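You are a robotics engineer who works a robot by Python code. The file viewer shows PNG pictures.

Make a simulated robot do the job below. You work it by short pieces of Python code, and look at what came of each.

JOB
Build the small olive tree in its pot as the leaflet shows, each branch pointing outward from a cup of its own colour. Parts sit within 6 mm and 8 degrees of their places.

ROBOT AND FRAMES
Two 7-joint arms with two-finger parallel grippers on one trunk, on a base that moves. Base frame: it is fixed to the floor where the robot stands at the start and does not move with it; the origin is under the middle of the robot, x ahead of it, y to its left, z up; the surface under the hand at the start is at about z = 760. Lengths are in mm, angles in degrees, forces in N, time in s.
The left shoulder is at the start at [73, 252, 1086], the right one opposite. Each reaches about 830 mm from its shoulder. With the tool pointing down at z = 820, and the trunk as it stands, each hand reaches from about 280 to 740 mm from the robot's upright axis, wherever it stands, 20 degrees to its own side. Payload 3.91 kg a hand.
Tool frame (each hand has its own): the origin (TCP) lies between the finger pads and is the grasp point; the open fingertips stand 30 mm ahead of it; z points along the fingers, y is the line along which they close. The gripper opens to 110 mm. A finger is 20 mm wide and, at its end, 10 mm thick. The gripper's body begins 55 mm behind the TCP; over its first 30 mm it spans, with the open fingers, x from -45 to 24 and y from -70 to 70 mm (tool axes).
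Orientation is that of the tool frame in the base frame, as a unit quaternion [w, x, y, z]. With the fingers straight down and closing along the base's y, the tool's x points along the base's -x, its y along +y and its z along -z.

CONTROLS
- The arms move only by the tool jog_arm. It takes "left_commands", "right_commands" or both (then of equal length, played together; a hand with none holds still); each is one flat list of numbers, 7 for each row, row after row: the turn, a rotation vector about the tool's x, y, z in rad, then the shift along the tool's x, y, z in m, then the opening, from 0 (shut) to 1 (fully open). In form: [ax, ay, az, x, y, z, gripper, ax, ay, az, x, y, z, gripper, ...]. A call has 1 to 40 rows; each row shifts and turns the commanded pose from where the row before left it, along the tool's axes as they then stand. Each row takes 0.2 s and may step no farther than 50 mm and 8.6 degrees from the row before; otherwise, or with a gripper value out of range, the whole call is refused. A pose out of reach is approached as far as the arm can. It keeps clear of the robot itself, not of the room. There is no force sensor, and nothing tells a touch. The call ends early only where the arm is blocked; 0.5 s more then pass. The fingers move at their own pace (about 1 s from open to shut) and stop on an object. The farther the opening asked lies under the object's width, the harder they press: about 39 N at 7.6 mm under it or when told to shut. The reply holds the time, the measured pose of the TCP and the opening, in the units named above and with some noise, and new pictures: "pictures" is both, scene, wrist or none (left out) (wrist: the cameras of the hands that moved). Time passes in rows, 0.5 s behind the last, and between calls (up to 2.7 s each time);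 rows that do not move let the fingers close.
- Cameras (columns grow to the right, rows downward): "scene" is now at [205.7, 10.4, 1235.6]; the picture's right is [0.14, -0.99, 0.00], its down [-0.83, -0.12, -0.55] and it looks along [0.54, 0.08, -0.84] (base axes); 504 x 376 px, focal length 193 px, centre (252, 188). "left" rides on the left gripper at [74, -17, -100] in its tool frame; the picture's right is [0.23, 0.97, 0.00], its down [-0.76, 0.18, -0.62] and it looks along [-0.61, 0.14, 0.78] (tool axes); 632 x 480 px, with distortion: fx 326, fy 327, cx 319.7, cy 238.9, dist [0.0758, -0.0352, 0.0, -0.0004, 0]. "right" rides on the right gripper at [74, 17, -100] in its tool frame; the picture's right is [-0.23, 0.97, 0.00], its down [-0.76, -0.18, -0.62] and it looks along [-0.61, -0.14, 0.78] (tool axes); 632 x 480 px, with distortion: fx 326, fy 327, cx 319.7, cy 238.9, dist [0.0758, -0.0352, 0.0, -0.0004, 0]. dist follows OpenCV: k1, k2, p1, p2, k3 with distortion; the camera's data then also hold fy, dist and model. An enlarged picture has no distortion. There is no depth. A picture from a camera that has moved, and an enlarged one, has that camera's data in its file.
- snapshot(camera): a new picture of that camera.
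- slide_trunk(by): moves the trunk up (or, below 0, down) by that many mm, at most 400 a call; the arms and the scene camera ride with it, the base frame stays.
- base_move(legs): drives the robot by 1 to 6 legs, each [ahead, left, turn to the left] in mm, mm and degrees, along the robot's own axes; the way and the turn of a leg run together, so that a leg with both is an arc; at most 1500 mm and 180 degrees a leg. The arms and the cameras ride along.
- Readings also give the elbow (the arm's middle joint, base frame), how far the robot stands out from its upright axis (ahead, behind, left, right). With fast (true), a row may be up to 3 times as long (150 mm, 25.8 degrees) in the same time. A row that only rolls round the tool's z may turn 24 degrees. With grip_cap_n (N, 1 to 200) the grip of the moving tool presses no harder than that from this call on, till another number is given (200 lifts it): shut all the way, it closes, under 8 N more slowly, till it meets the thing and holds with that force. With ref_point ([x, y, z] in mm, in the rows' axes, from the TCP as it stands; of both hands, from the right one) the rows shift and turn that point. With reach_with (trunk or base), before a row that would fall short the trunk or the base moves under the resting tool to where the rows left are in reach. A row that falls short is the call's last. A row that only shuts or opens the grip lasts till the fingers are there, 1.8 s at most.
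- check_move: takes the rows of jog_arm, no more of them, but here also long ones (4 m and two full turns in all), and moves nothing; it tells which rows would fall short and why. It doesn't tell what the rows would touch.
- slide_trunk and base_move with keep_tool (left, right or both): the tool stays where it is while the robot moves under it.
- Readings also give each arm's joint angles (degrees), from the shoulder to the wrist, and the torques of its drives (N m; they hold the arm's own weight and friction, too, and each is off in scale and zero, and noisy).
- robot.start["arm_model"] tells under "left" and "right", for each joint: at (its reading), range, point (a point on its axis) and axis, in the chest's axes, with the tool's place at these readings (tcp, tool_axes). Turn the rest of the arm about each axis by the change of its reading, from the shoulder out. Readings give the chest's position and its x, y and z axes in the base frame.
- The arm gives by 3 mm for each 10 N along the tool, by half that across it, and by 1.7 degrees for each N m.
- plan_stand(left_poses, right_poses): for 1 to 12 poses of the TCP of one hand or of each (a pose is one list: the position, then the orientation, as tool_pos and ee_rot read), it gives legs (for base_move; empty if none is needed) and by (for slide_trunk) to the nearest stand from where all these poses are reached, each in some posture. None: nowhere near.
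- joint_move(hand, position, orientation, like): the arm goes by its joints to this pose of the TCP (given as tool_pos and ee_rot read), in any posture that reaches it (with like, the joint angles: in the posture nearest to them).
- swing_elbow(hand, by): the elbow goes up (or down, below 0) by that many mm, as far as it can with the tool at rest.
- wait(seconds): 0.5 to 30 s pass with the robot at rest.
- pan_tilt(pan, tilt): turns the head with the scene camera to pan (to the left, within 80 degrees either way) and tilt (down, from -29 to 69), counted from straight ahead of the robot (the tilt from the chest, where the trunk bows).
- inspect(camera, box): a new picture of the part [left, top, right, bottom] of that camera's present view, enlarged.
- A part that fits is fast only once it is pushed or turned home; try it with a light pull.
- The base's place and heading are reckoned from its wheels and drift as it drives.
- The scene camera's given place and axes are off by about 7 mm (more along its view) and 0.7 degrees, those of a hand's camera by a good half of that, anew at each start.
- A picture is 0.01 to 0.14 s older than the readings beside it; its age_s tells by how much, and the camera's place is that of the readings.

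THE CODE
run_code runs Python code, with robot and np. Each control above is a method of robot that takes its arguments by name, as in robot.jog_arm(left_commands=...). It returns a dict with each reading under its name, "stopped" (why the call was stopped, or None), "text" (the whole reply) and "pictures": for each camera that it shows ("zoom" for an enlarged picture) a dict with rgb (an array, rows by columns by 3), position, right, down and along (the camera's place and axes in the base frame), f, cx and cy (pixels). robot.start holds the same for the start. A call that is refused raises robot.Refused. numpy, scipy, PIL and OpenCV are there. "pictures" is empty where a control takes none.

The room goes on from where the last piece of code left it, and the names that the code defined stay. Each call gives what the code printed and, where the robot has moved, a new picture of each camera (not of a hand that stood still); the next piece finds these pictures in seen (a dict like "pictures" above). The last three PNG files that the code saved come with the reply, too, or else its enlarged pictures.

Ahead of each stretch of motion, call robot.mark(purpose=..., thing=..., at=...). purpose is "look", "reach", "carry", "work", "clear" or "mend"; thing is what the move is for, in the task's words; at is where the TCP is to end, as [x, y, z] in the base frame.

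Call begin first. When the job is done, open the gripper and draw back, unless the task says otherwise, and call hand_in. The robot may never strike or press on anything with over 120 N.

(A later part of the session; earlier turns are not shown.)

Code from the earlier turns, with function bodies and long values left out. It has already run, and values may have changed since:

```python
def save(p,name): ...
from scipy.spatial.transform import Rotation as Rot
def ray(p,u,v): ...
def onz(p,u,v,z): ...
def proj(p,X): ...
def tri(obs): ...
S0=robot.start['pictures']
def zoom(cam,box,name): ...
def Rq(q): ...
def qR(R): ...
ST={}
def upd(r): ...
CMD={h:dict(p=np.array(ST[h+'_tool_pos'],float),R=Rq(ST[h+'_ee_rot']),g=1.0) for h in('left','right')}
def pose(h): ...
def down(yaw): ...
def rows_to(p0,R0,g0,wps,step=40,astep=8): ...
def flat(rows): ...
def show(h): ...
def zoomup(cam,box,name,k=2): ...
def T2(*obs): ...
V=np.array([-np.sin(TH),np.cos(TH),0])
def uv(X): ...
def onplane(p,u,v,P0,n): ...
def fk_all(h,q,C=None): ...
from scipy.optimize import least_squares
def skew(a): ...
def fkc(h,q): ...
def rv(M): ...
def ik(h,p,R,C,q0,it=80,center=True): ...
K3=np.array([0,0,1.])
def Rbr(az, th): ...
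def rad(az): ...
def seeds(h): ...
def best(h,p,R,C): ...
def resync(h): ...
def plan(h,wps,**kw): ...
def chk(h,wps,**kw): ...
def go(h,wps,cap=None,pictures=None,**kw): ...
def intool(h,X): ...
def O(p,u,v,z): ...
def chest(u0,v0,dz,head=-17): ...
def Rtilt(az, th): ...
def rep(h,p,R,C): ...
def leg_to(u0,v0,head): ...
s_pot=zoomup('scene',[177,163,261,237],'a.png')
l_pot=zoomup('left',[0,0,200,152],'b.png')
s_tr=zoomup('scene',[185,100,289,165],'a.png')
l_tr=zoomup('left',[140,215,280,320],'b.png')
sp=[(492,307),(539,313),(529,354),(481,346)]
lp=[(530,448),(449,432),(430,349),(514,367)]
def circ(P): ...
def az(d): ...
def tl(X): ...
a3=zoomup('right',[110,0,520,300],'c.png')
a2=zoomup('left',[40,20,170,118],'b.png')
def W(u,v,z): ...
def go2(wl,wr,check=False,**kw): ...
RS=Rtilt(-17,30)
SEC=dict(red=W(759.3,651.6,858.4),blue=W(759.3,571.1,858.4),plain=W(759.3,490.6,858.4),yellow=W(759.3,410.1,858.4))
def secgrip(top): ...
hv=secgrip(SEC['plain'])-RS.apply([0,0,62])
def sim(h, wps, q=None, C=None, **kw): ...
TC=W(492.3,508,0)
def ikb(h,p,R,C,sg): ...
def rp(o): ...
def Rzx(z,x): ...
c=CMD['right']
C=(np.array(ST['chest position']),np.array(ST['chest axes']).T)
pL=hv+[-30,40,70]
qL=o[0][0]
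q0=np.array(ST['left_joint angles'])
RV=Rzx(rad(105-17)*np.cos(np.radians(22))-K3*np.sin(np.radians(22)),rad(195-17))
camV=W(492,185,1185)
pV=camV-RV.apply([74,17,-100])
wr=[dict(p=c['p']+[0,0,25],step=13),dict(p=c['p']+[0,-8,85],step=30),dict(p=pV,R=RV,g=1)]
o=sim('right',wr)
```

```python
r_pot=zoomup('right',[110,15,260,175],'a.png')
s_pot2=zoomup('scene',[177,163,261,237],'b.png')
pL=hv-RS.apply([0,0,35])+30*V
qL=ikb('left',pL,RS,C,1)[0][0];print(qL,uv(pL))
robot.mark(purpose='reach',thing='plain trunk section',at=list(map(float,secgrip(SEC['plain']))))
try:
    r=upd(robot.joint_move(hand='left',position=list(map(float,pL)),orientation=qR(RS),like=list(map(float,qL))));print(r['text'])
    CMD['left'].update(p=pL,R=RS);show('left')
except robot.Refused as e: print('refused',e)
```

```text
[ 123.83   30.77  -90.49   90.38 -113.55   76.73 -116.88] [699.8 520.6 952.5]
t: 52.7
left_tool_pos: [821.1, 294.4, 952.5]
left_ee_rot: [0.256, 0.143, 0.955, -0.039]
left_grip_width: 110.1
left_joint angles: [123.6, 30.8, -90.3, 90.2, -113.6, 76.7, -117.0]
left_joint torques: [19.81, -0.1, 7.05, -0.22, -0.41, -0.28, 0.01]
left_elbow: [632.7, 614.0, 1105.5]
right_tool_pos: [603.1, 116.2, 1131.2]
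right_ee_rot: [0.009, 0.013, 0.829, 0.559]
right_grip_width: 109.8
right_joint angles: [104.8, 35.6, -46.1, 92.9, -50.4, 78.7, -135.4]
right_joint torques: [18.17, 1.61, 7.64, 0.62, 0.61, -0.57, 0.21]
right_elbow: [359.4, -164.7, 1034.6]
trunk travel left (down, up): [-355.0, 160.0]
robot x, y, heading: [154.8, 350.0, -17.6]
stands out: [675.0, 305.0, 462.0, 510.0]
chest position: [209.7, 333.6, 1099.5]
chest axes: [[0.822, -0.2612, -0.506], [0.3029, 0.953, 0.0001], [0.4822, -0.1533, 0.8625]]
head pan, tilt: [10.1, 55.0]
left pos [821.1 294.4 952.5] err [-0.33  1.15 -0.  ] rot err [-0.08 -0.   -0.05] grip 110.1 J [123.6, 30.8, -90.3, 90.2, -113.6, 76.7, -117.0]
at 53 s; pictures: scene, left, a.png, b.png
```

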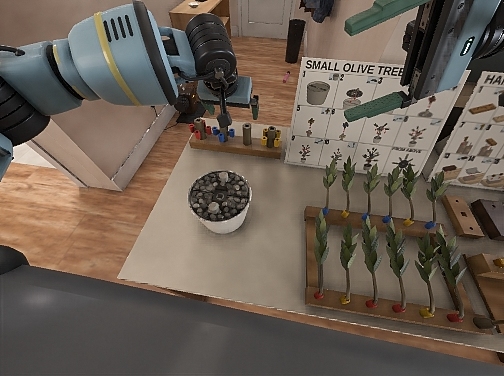

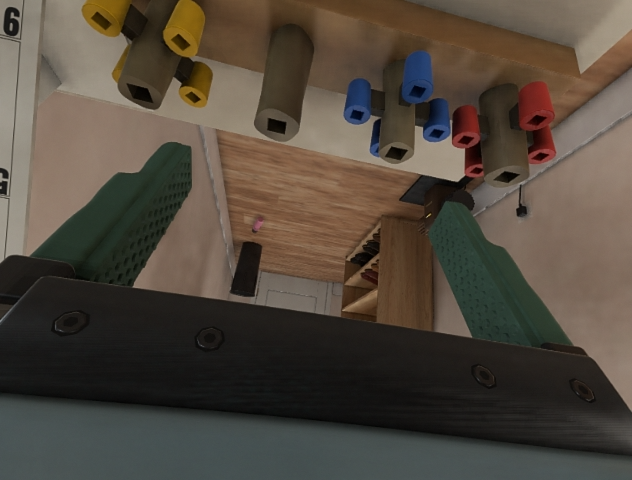

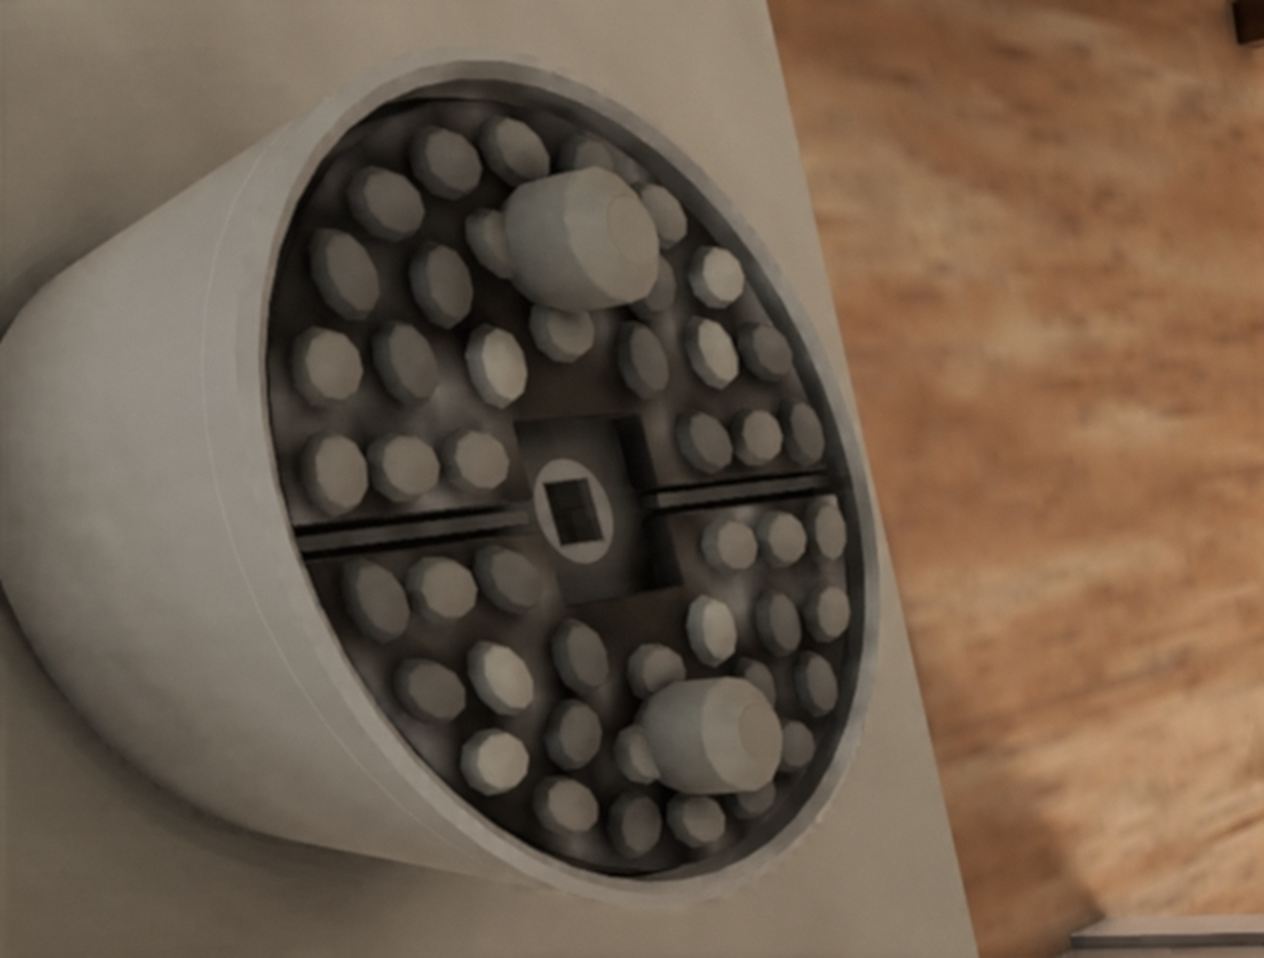

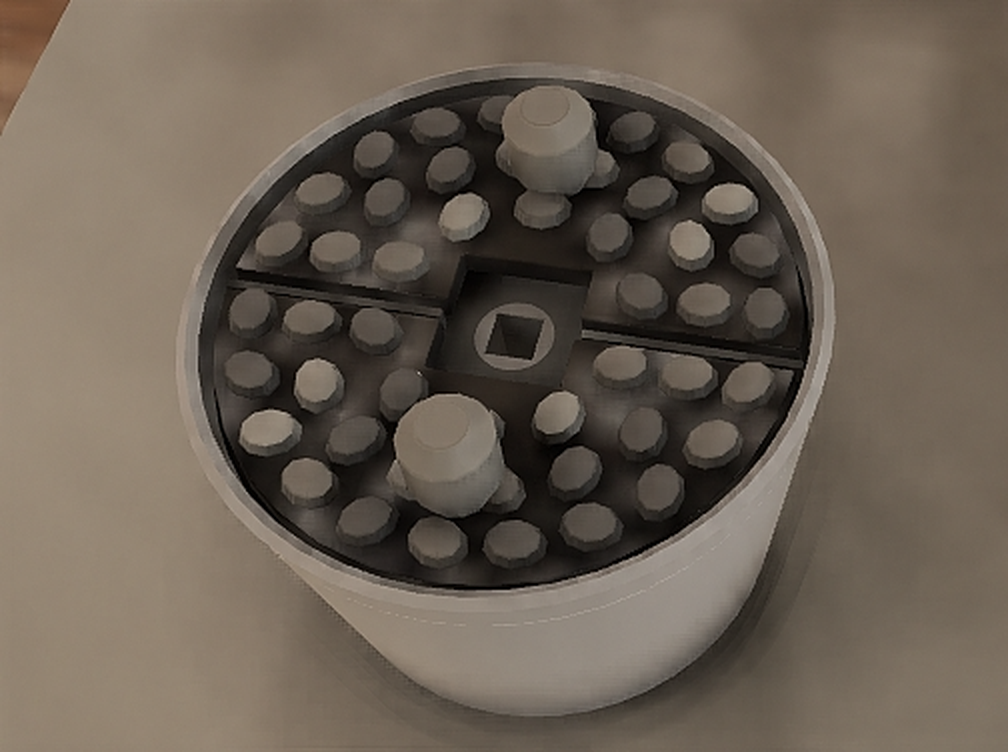

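```python
l2a=zoomup('left',[70,0,330,198],'a.png')
l2b=zoomup('left',[320,35,580,233],'b.png')
r_tr=zoomup('right',[165,215,305,321],'c.png')
```

```text
at 53 s; pictures: a.png, b.png, c.png
```

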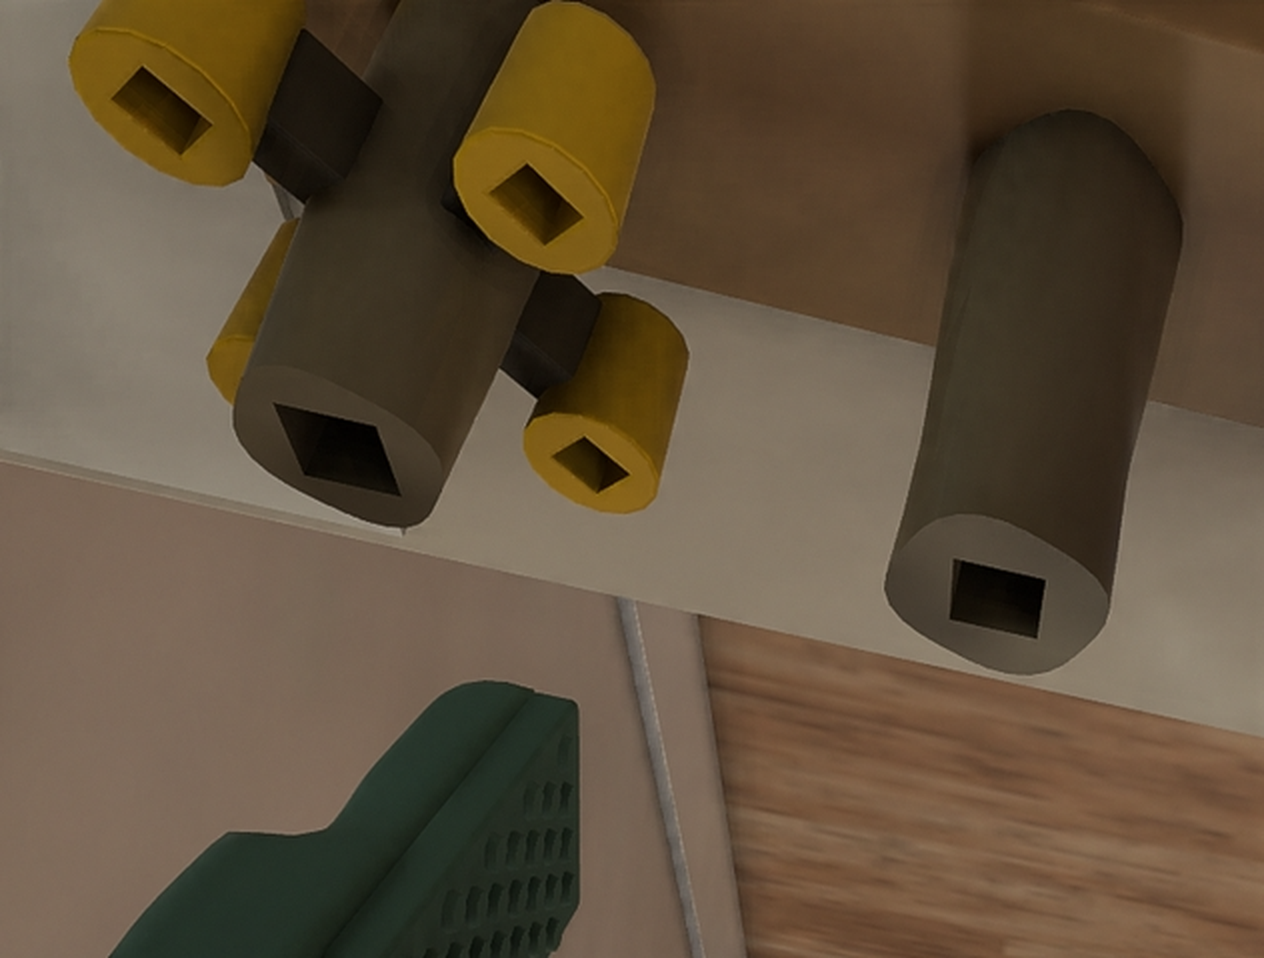

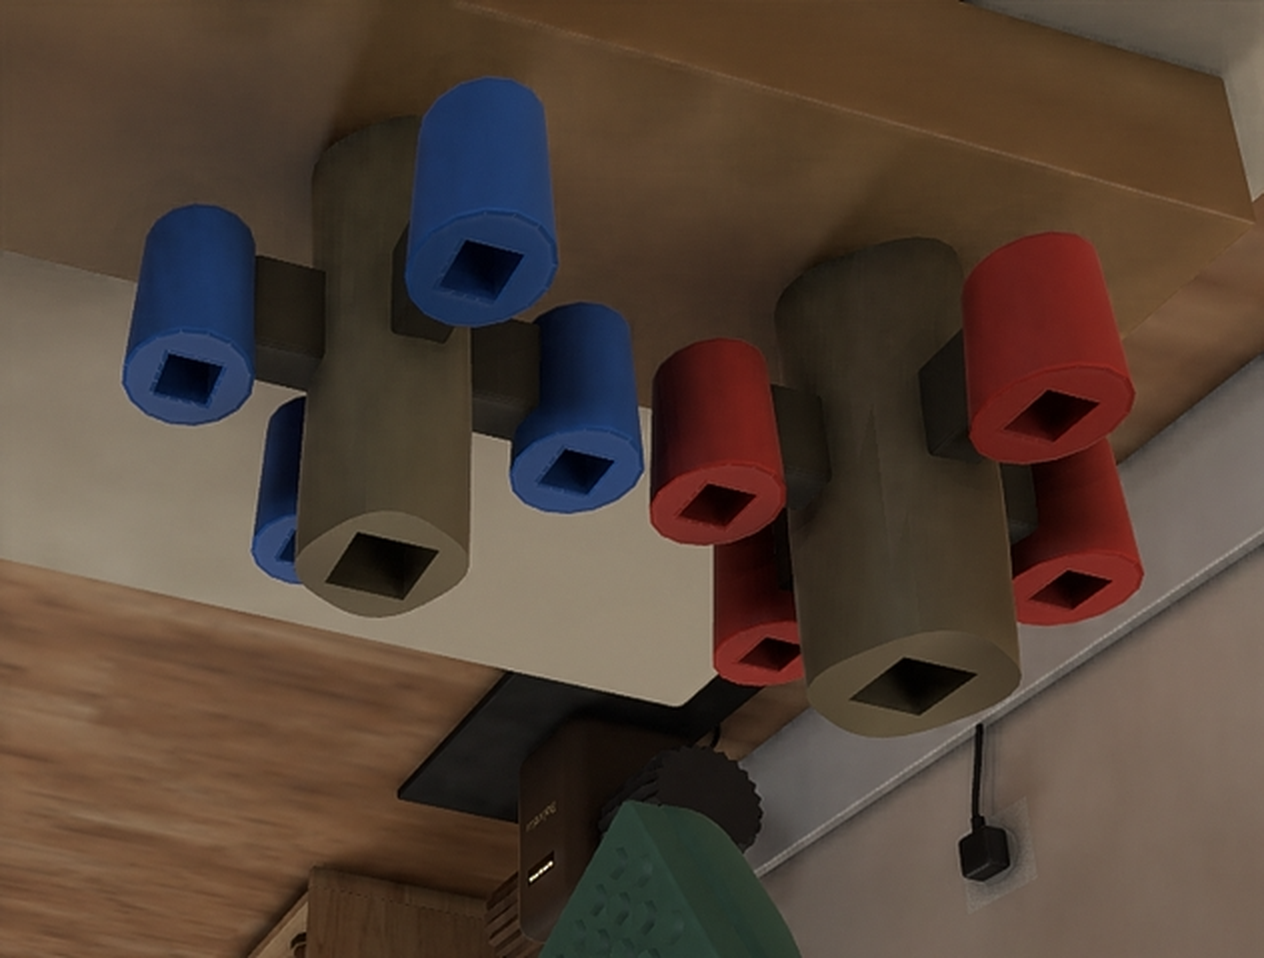

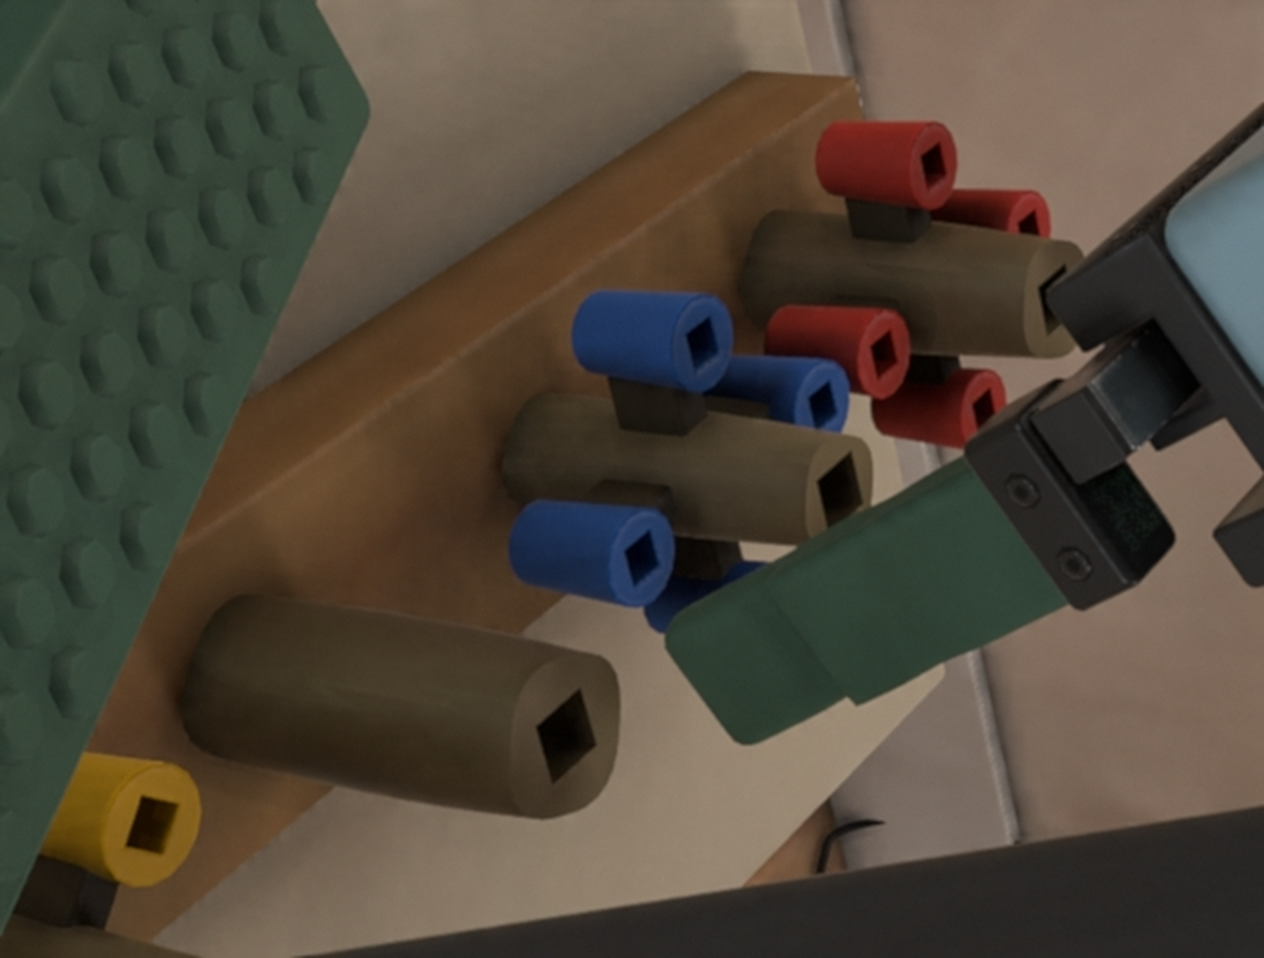

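```python
from scipy.sparse import lil_matrix
def qc(*c):
    a,b,c_,d=[np.array([x[0],x[1],1.]) for x in c];x=np.cross(np.cross(a,c_),np.cross(b,d));return (x[0]/x[2],x[1]/x[2])
OBS=[]   # (camera, picture, name, u, v, sigma) in the doubled picture's pixels
def add(cam,p,s=1.5,**kw):
    for n,c in kw.items(): OBS.append((cam,p,n,c[0],c[1],s))
add('left',l2a,yel=qc((273,403),(377,427),(402,496),(304,474)),plain=qc((953,559),(1046,579),(1038,638),(949,619)),ynr=qc((143,66),(213,124),(181,155),(111,99)),ynl=qc((527,164),(583,216),(546,245),(490,194)),yfl=qc((587,436),(629,471),(599,493),(554,458)))
add('left',l2b,blue=qc((357,532),(439,551),(403,600),(326,583)),red=qc((905,658),(977,674),(919,715),(849,699)),br=qc((168,355),(223,366),(206,404),(153,392)),bn=qc((466,241),(523,254),(495,301),(440,288)),bl=qc((565,450),(613,461),(586,493),(540,483)),rr=qc((709,484),(756,495),(724,526),(680,516)),rn=qc((1047,391),(1099,403),(1053,441),(1003,429)),rl=qc((1070,571),(1111,582),(1069,609),(1028,599)))
add('left',l2b,3,c0=(1222,78),c1=(1255,222),tc=(680,707))
add('right',r_tr,plain=qc((581,690),(595,745),(553,782),(537,729)),blue=qc((851,454),(862,505),(828,529),(818,481)),bn=qc((711,318),(718,355),(693,374),(686,337)),br=qc((650,533),(659,568),(633,589),(625,553)),bl=qc((828,386),(835,414),(815,427),(808,397)),rn=qc((937,143),(944,171),(926,186),(920,157)),rr=qc((890,331),(897,360),(878,376),(871,347)),ynl=qc((141,797),(178,803),(163,854),(127,847)))
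add('right',r_tr,3,c0=(750,71),c1=(853,77),tc=(945,672))
add('scene',s_tr,red=(121,245),blue=(357,271),plain=(598,297),yel=(845,323),rl=(56,297),rn=(110,359),rr=(220,315),bl=(282,322),bn=(344,387),br=(450,341),ynl=(769,418),ynr=(894,433),yfl=(783,339),c0=(50,518),c1=(32,456),tc=(147,221))
add('left',l_tr,red=(726,637),blue=(217,564),rl=(931,559),rn=(766,410),rr=(584,509),bl=(449,488),bn=(258,331),br=(86,437))
add('left',l_tr,3,c0=(1073,166),c1=(1050,265),tc=(1103,803))
add('scene',s_pot,pot=qc(*sp));add('left',l_pot,pot=qc(*lp));add('right',r_pot,pot=(573,512),kn=(627,225),kf=(761,737))
add('scene',s_pot2,pot=(515,337),kn=(441,427),kf=(543,107));add('right',a3,3,pot=qc((493,170),(584,147),(608,248),(518,271)),kf=(631,651));add('left',a2,pot=qc((266,344),(394,372),(419,501),(294,473)))
def camM(p):
    M=np.c_[p['right'],p['down'],p['along']];u,_,vt=np.linalg.svd(M);return u@vt
MNT={k:np.zeros(6) for k in('scene','left','right')}
def corr(p,m,s=np.zeros(6)):
    M=camM(p);q=dict(p);q['position']=np.array(p['position'])+M@(m[:3]+s[:3]);M=M@Rot.from_rotvec(np.radians(m[3:]+s[3:])).as_matrix()
    q['right'],q['down'],q['along']=M.T;return q
def key(cam,p): return (cam,)+tuple(np.round(p['position'],1))+tuple(np.round(p['along'],4))
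def pj(p,m,X):
    M=camM(p);c=Rot.from_rotvec(np.radians(m[3:])).inv().apply((X-p['position'])@M-m[:3])
    return 2*np.array([p['cx']+p['f']*c[0]/c[2],p['cy']+p['f']*c[1]/c[2]])
def BA(obs,extra=None,verbose=True):
    cams=['scene','left','right'];names=sorted({o[2] for o in obs});shots=sorted({key(o[0],o[1]) for o in obs})
    X0=np.array([tri([(corr(o[1],MNT[o[0]]),o[3]/2,o[4]/2) for o in obs if o[2]==n])[0] for n in names])
    ci=np.array([cams.index(o[0]) for o in obs]);si=np.array([shots.index(key(o[0],o[1])) for o in obs]);ni=np.array([names.index(o[2]) for o in obs])
    Ms=np.array([camM(o[1]) for o in obs]);Ps=np.array([o[1]['position'] for o in obs]);F=np.array([[o[1]['f'],o[1]['cx'],o[1]['cy'],o[3],o[4],o[5]] for o in obs])
    ms=np.array([[4,4,7,.5,.5,.5],[2.5,2.5,4,.3,.3,.3],[2.5,2.5,4,.3,.3,.3]]);ss=np.array([.7,.7,.7,.1,.1,.1]);ns=len(shots)
    def f(x):
        m=x[:18].reshape(3,6);s=x[18:18+6*ns].reshape(-1,6);X=x[18+6*ns:].reshape(-1,3);t=m[ci]+s[si]
        c=Rot.from_rotvec(np.radians(t[:,3:])).inv().apply(np.einsum('ij,ijk->ik',X[ni]-Ps,Ms)-t[:,:3])
        e=(2*(F[:,1:3]+F[:,:1]*c[:,:2]/c[:,2:])-F[:,3:5])/F[:,5:]
        ex=extra(dict(zip(cams,m)),dict(zip(names,X))) if extra else []
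        return np.r_[e.ravel(),(m/ms).ravel(),(s/ss).ravel(),ex]
    x0=np.r_[np.concatenate([MNT[c] for c in cams]),np.zeros(6*ns),X0.ravel()]
    r=least_squares(f,x0,loss='soft_l1',f_scale=2.5);x=r.x;cov=np.linalg.inv(r.jac.T@r.jac)
    e=r.fun[:2*len(obs)].reshape(-1,2)
    if verbose:
        print('rms',np.sqrt((e**2).mean()),[(o[0],o[2],np.round(ee,1).tolist()) for o,ee in zip(obs,e) if np.abs(ee).max()>2.5])
        for i,c in enumerate(cams): print(c,x[6*i:6*i+6],'+-',np.sqrt(np.diag(cov))[6*i:6*i+6])
    return dict(zip(cams,x[:18].reshape(3,6))),dict(zip(names,x[18+6*ns:].reshape(-1,3))),dict(zip(shots,x[18:18+6*ns].reshape(-1,6)))
def level(m,X):
    e=[]
    for g in(('red','blue','plain','yel'),('rl','rn','rr','bl','bn','br','ynl','ynr','yfl'),('kn','kf')):
        z=np.array([X[n][2] for n in g]);e+=list((z-z.mean())/.3)
    return e
m,PX,sh=BA(OBS,level)
for n,X in PX.items(): print(n,uv(X))
for k,s in sh.items(): print(k[0],s)
```

```text
rms 0.38896095531119196 []
scene [-0.22 -1.83 -2.38  0.07  0.09 -0.5 ] +- [1.84 2.12 2.35 0.22 0.18 0.17]
left [-1.02 -2.87  0.8   0.24  0.27  0.02] +- [1.54 1.54 1.73 0.17 0.13 0.13]
right [-0.72  1.23  8.07  0.25 -0.03  0.21] +- [1.44 1.74 1.68 0.16 0.15 0.17]
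bl [755.57 601.75 835.05]
blue [755.84 572.78 859.01]
bn [726.97 572.54 835.01]
br [756.29 543.7  835.03]
c0 [724.92 692.49 759.51]
c1 [725.1  692.19 788.57]
kf [535.75 509.35 882.02]
kn [446.2  508.25 882.17]
plain [756.46 492.73 859.06]
pot [491.02 509.02 849.09]
red [755.12 652.76 859.11]
rl [754.95 681.76 835.11]
rn [726.21 652.59 835.07]
rr [755.42 623.83 835.12]
tc [905.44 717.77 757.09]
yel [757.16 412.71 859.04]
yfl [777.12 433.71 835.06]
ynl [736.23 433.12 835.14]
ynr [736.63 392.11 835.09]
left [ 0.23 -0.23 -0.09  0.03  0.03 -0.02]
left [ 0.19 -0.05  0.11 -0.    0.03  0.01]
left [-0.52  0.07  0.01  0.   -0.03  0.01]
right [-0.25 -0.19  0.06  0.02 -0.04  0.  ]
right [ 0.04 -0.41 -0.14  0.05  0.03  0.04]
right [ 0.15  0.73  0.27 -0.04  0.01 -0.02]
scene [ 0.14  0.06 -0.16  0.01  0.01  0.01]
scene [-0.15 -0.11  0.14 -0.01 -0.01 -0.03]
at 53 s; pictures: none, as the robot has not moved
```

```python
MNT=m
p,R=CMD['left']['p'],CMD['left']['R']
for z_,pts in((l2a,[(10,-55.5,30),(-10,-55.5,30)]),(l2b,[(10,55.5,30)])):
    print([ (np.round(proj(corr(z_,MNT['left']),p+R.apply(x))[0]*2),np.round(proj(z_,p+R.apply(x))[0]*2)) for x in pts])
def zoom(cam,box,name):
    r=robot.inspect(camera=cam,box=[int(round(b)) for b in box]); p=r['pictures']['zoom']; save(p,name)
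    p['cam']=cam;p['cmd']={h:dict(CMD[h]) for h in CMD};p['read']={h:pose(h) for h in CMD};p['t']=ST['t'];return p
def cz(p): return corr(p,MNT[p['cam']])
def TT(*obs): return tri([(cz(p),u/2,v/2) for p,u,v in obs])
def OO(p,u,v,z): return onz(cz(p),u/2,v/2,z)
RS=Rtilt(-16.7,30)
g=secgrip(PX['plain'])
robot.mark(purpose='reach',thing='plain trunk section',at=list(map(float,g)))
wps=[dict(p=g-RS.apply([0,0,48]),R=RS,g=.45,step=22),dict(p=g,step=12)]
chk('left',wps);r=go('left',wps)
l3=zoomup('left',[210,90,430,257],'a.png');r3=zoomup('right',[165,225,305,331],'b.png')
```

```text
[(array([583., 718.]), array([583., 679.])), (array([583., 924.]), array([584., 887.]))]
[(array([612., 814.]), array([607., 777.]))]
8 rows: every row is in reach
left pos [857.1 253.5 868.7] err [ 0.16  0.25 -0.46] rot err [0.03 0.01 0.16] grip 49.7 J [116.1, 21.0, -93.1, 73.5, -118.3, 67.7, -119.8]
at 55 s; pictures: scene, left, a.png, b.png
```

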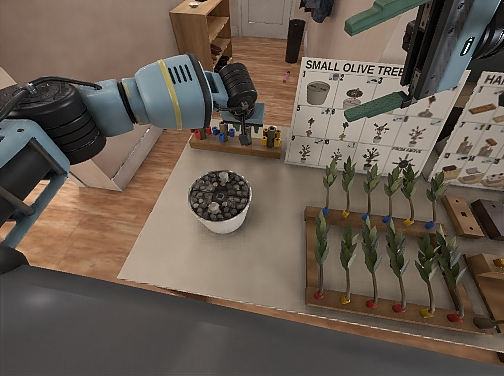

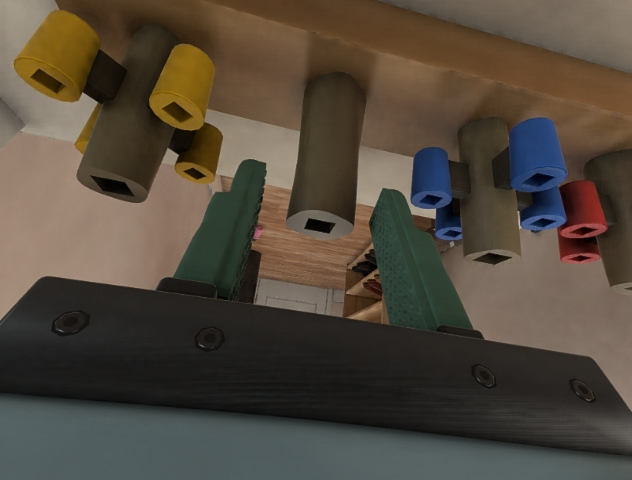

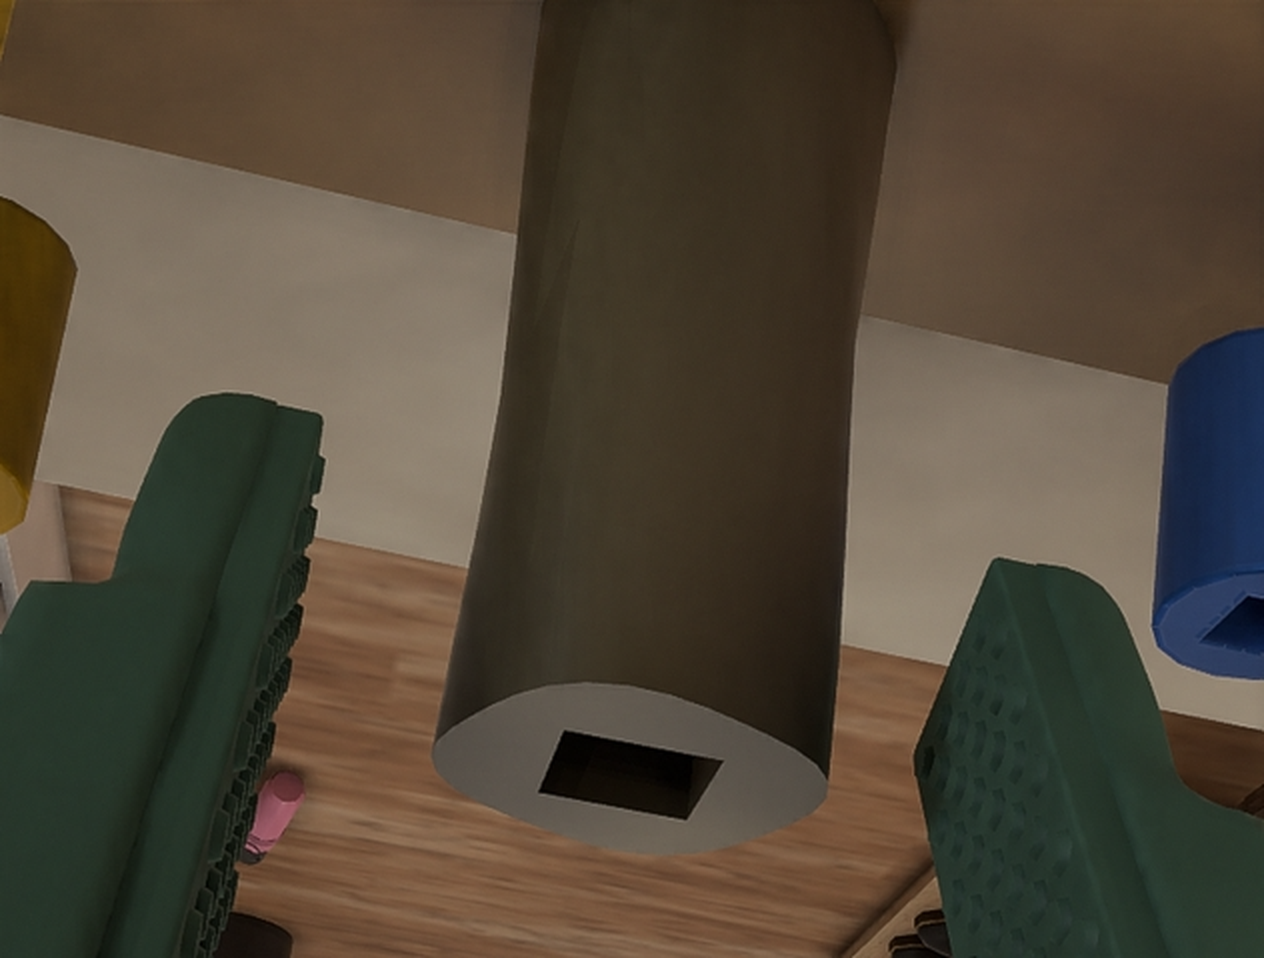

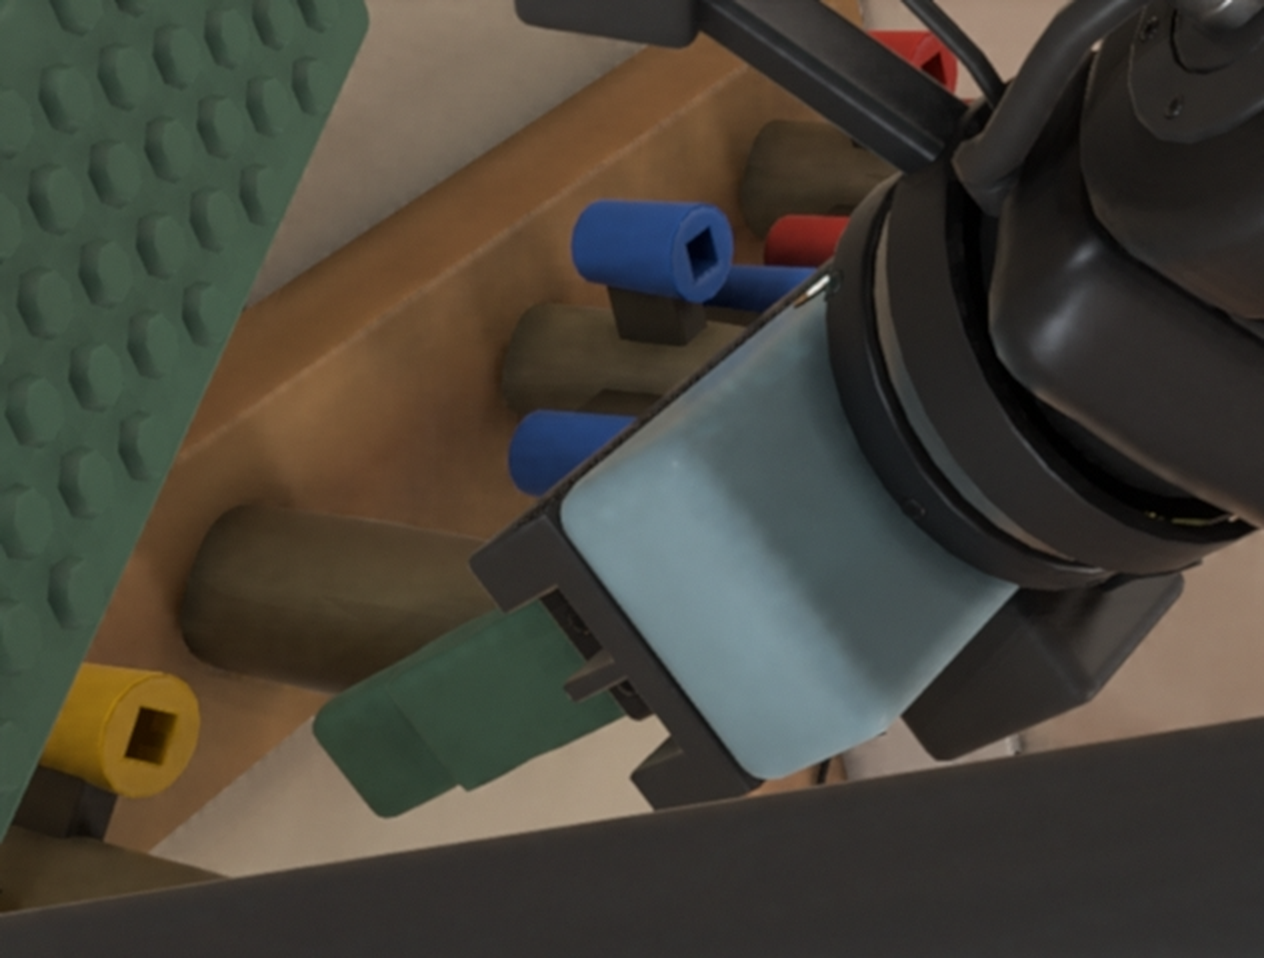

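```python
def nominal(h):
    s=-1 if h=='left' else 1
    t=np.array([74,17.*s,-100]);r=np.array([-17.*s,74,0]);r/=np.linalg.norm(r)
    return t,r
for z_ in(l3,):
    c_=z_['cmd']['left'];print(c_['R'].inv().apply(z_['position']-c_['p']),np.round(c_['R'].inv().apply(camM(z_).T),4).tolist())
Rs=[];
for z_,R_ in((S0['left'],down(0)),(l_pot,down(-17.6)),(l2a,Rtilt(-17,30)),(l3,RS)):
    Rs.append(R_.inv()*Rot.from_matrix(camM(z_)));print(np.round(Rs[-1].as_matrix().T,4).tolist())
CL=Rot.concatenate(Rs).mean();TL=np.array([74,-17,-100.])
def toolcam(p):
    # the left picture with its camera in the tool's frame
    q=dict(p);q['position']=TL.copy();q['right'],q['down'],q['along']=CL.as_matrix().T;return corr(q,MNT['left'])
def cmdcam(p):
    q=toolcam(p);c=p['cmd']['left'];q['position']=c['p']+c['R'].apply(q['position'])
    for k in('right','down','along'): q[k]=c['R'].apply(q[k])
    return q
tc=toolcam(l3)
for uv_ in((322,413),(995,558)): print('finger',onplane(tc,uv_[0]/2,uv_[1]/2,[0,0,30],K3))
for z_,uv_ in((l2a,(577,700)),(l2a,(580,905)),(l2b,(625,800))): print('finger',onplane(toolcam(z_),uv_[0]/2,uv_[1]/2,[0,0,30],K3))
cs=[(564,731),(723,762),(687,820),(538,792)]
for z in(858,859,860):
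    Pq=np.array([onz(cmdcam(l3),u/2,v/2,z) for u,v in cs]);print(z,uv(Pq.mean(0)),np.linalg.norm(Pq-np.roll(Pq,1,0),axis=1),az(Pq[1]-Pq[0]))
print('outline',[uv(onz(cmdcam(l3),u/2,v/2,859)) for u,v in((433,757),(829,785))],'tcp',uv(CMD['left']['p']))
```

```text
[  73.52  -17.39 -100.34] [[0.2308, 0.973, -0.0003], [-0.7614, 0.1804, -0.6227], [-0.6058, 0.1439, 0.7825]]
[[0.2275, 0.9738, -0.0007], [-0.7617, 0.1775, -0.6232], [-0.6067, 0.1423, 0.7821]]
[[0.2265, 0.974, -0.0012], [-0.7614, 0.1763, -0.6238], [-0.6074, 0.1422, 0.7816]]
[[0.2292, 0.9734, 0.0011], [-0.7605, 0.1797, -0.6239], [-0.6075, 0.1422, 0.7815]]
[[0.2308, 0.973, -0.0003], [-0.7614, 0.1804, -0.6227], [-0.6058, 0.1439, 0.7825]]
finger [ 11.81 -25.73  30.  ]
finger [11.69 26.14 30.  ]
finger [ 11.75 -55.87  30.  ]
finger [ -7.78 -55.67  30.  ]
finger [11.78 56.13 30.  ]
858 [757.54 493.83 858.  ] [11.42 11.7  11.38 11.78] 72.95163706270866
859 [755.36 493.48 859.  ] [11.23 11.5  11.18 11.57] 72.95163706270843
860 [753.18 493.14 860.  ] [11.03 11.3  10.99 11.37] 72.95163706270823
outline [array([758.28, 479.42, 859.  ]), array([750.15, 507.17, 859.  ])] tcp [745.46 492.73 869.16]
at 55 s; pictures: none, as the robot has not moved
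```

```python
c=CMD['left'];p0=c['p']+0.5*V
r=go('left',[dict(p=p0,g=.3),dict(g=0)])
l4=zoomup('left',[210,60,430,257],'a.png')
robot.mark(purpose='carry',thing='plain trunk section',at=list(map(float,secgrip(PX['pot']+[0,0,70.5]))))
r=go('left',[dict(p=p0+[0,0,8],step=4),dict(p=p0+[0,0,42],step=9)])
l5=zoomup('left',[210,30,430,257],'b.png');r5=zoomup('right',[165,205,305,311],'c.png')
```

```text
left pos [857.5 254.4 868.3] err [ 0.41  0.68 -0.86] rot err [0.03 0.01 0.16] grip 26.6 J [116.1, 21.2, -93.1, 73.6, -118.4, 67.7, -119.8]
left pos [856.5 253.4 909.4] err [-0.59 -0.32 -1.76] rot err [0.03 0.01 0.16] grip 26.6 J [119.6, 21.4, -91.4, 74.6, -115.6, 71.3, -121.1]
at 57 s; pictures: scene, left, a.png, b.png, c.png
```

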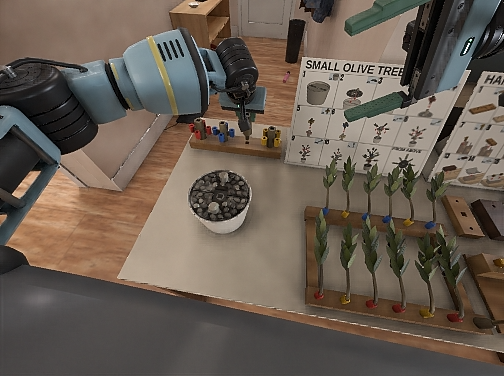

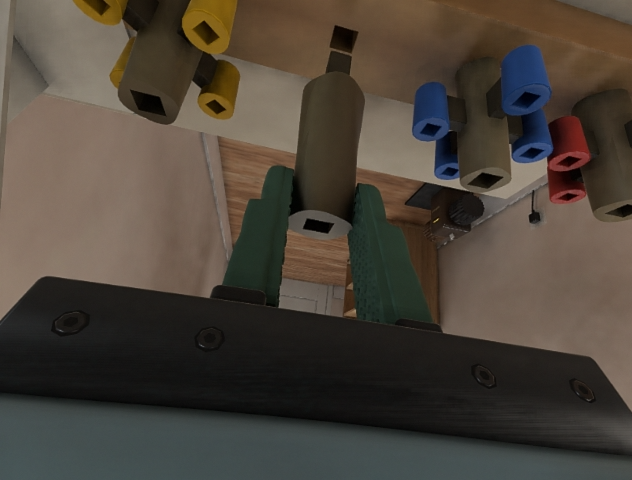

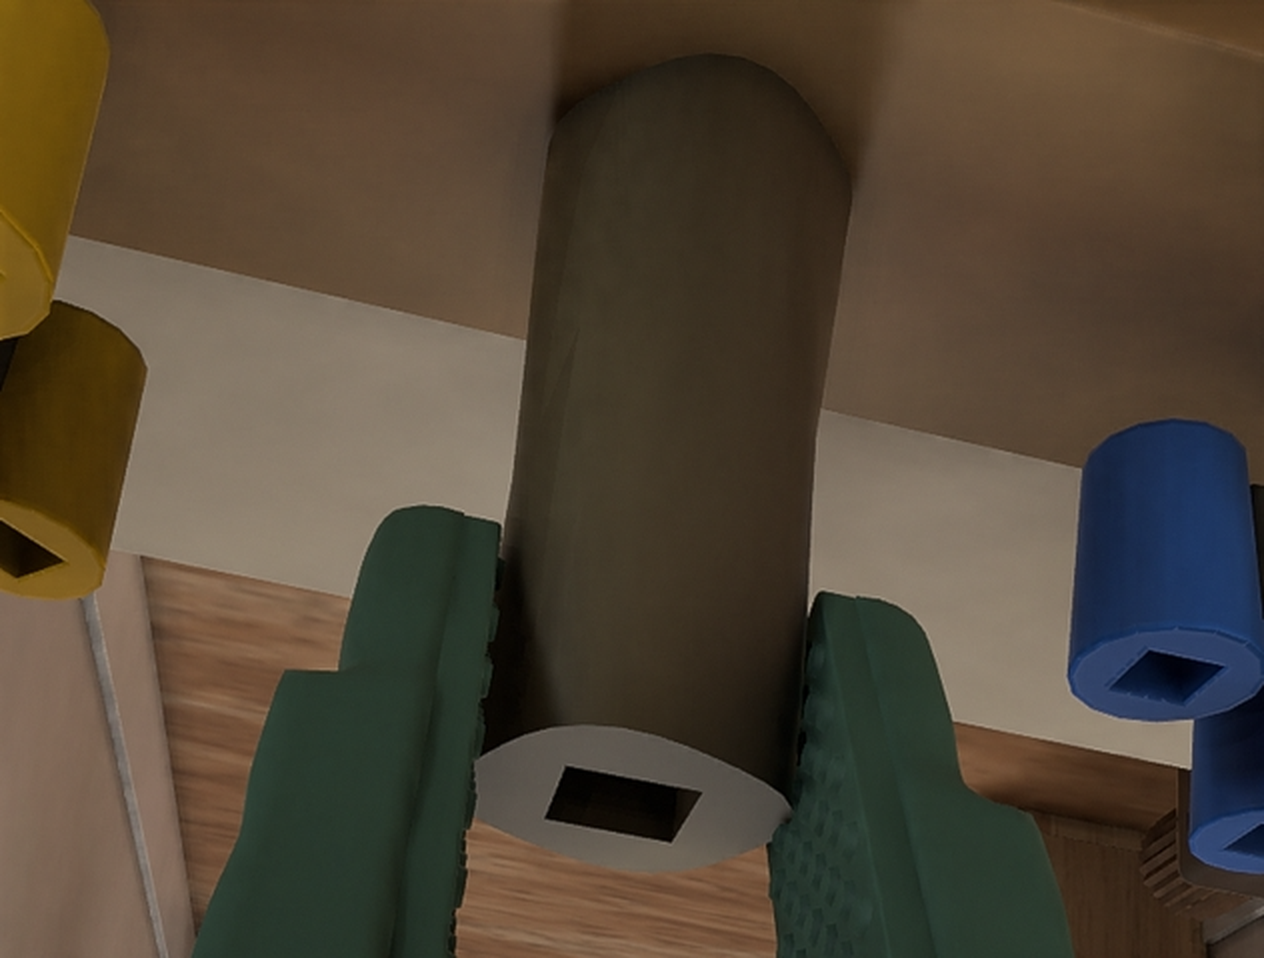

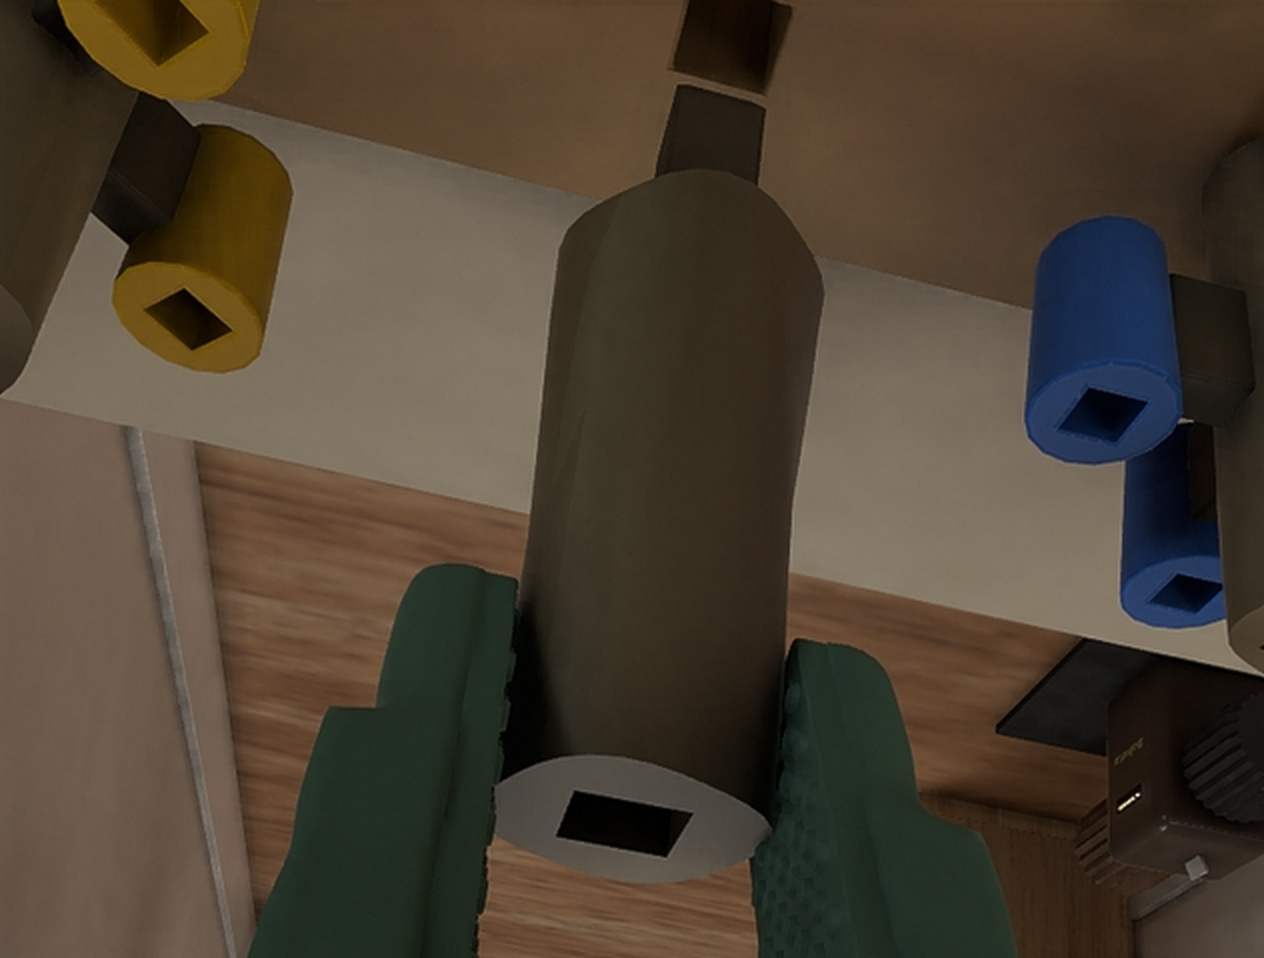

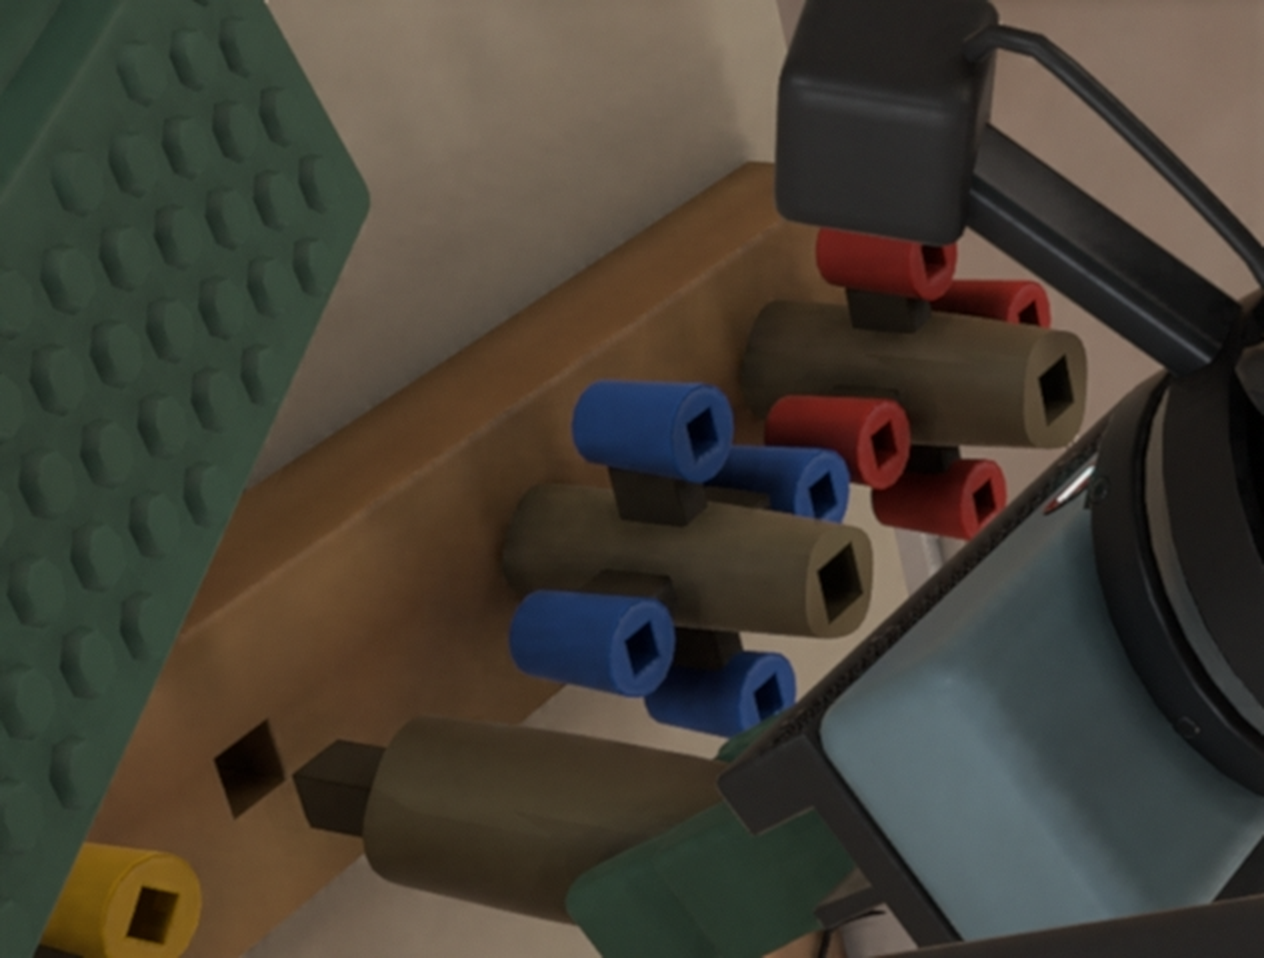

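```python
def triL(*obs): return tri([((cmdcam(p) if p['cam']=='left' else cz(p)),u/2,v/2) for p,u,v in obs])
hl=triL((l5,669,69),(r5,235,817));print('hole +u-v',uv(hl[0]),hl[1])
hl=triL((l5,792,5),(r5,268,721));print('hole -u+v',uv(hl[0]),hl[1])
hl=triL((l5,766,93),(r5,285,779));print('hole +u+v',uv(hl[0]),hl[1])
for o in(((l5,679,85),(r5,293,777)),((l5,752,102),(r5,338,740)),((l5,766,109),(r5,338,740))):
    X,e=triL(*o);print(uv(X),e)
cs=[(574,791),(693,812),(666,857),(556,835)]
for z in(900,901,902):
    Pq=np.array([onz(cmdcam(l5),u/2,v/2,z) for u,v in cs]);print(z,uv(Pq.mean(0)),np.linalg.norm(Pq-np.roll(Pq,1,0),axis=1),az(Pq[1]-Pq[0]))
l6=zoomup('left',[305,15,380,95],'a.png')
```

```text
hole +u-v [764.87 488.28 786.05] [0.1, 0.1]
hole -u+v [753.12 501.5  784.88] [0.5, 0.5]
hole +u+v [766.27 502.1  783.89] [0.0, 0.0]
[753.78 488.62 803.08] [0.3, 0.3]
[751.38 497.42 805.84] [0.4, 0.4]
[753.42 499.66 803.31] [0.1, 0.1]
900 [757.77 493.7  900.  ] [11.03 11.64 11.8  11.71] 75.28665854238244
901 [755.59 493.37 901.  ] [10.84 11.43 11.6  11.51] 75.28665854238305
902 [753.41 493.03 902.  ] [10.65 11.23 11.39 11.31] 75.28665854238263
at 57 s; pictures: a.png
```

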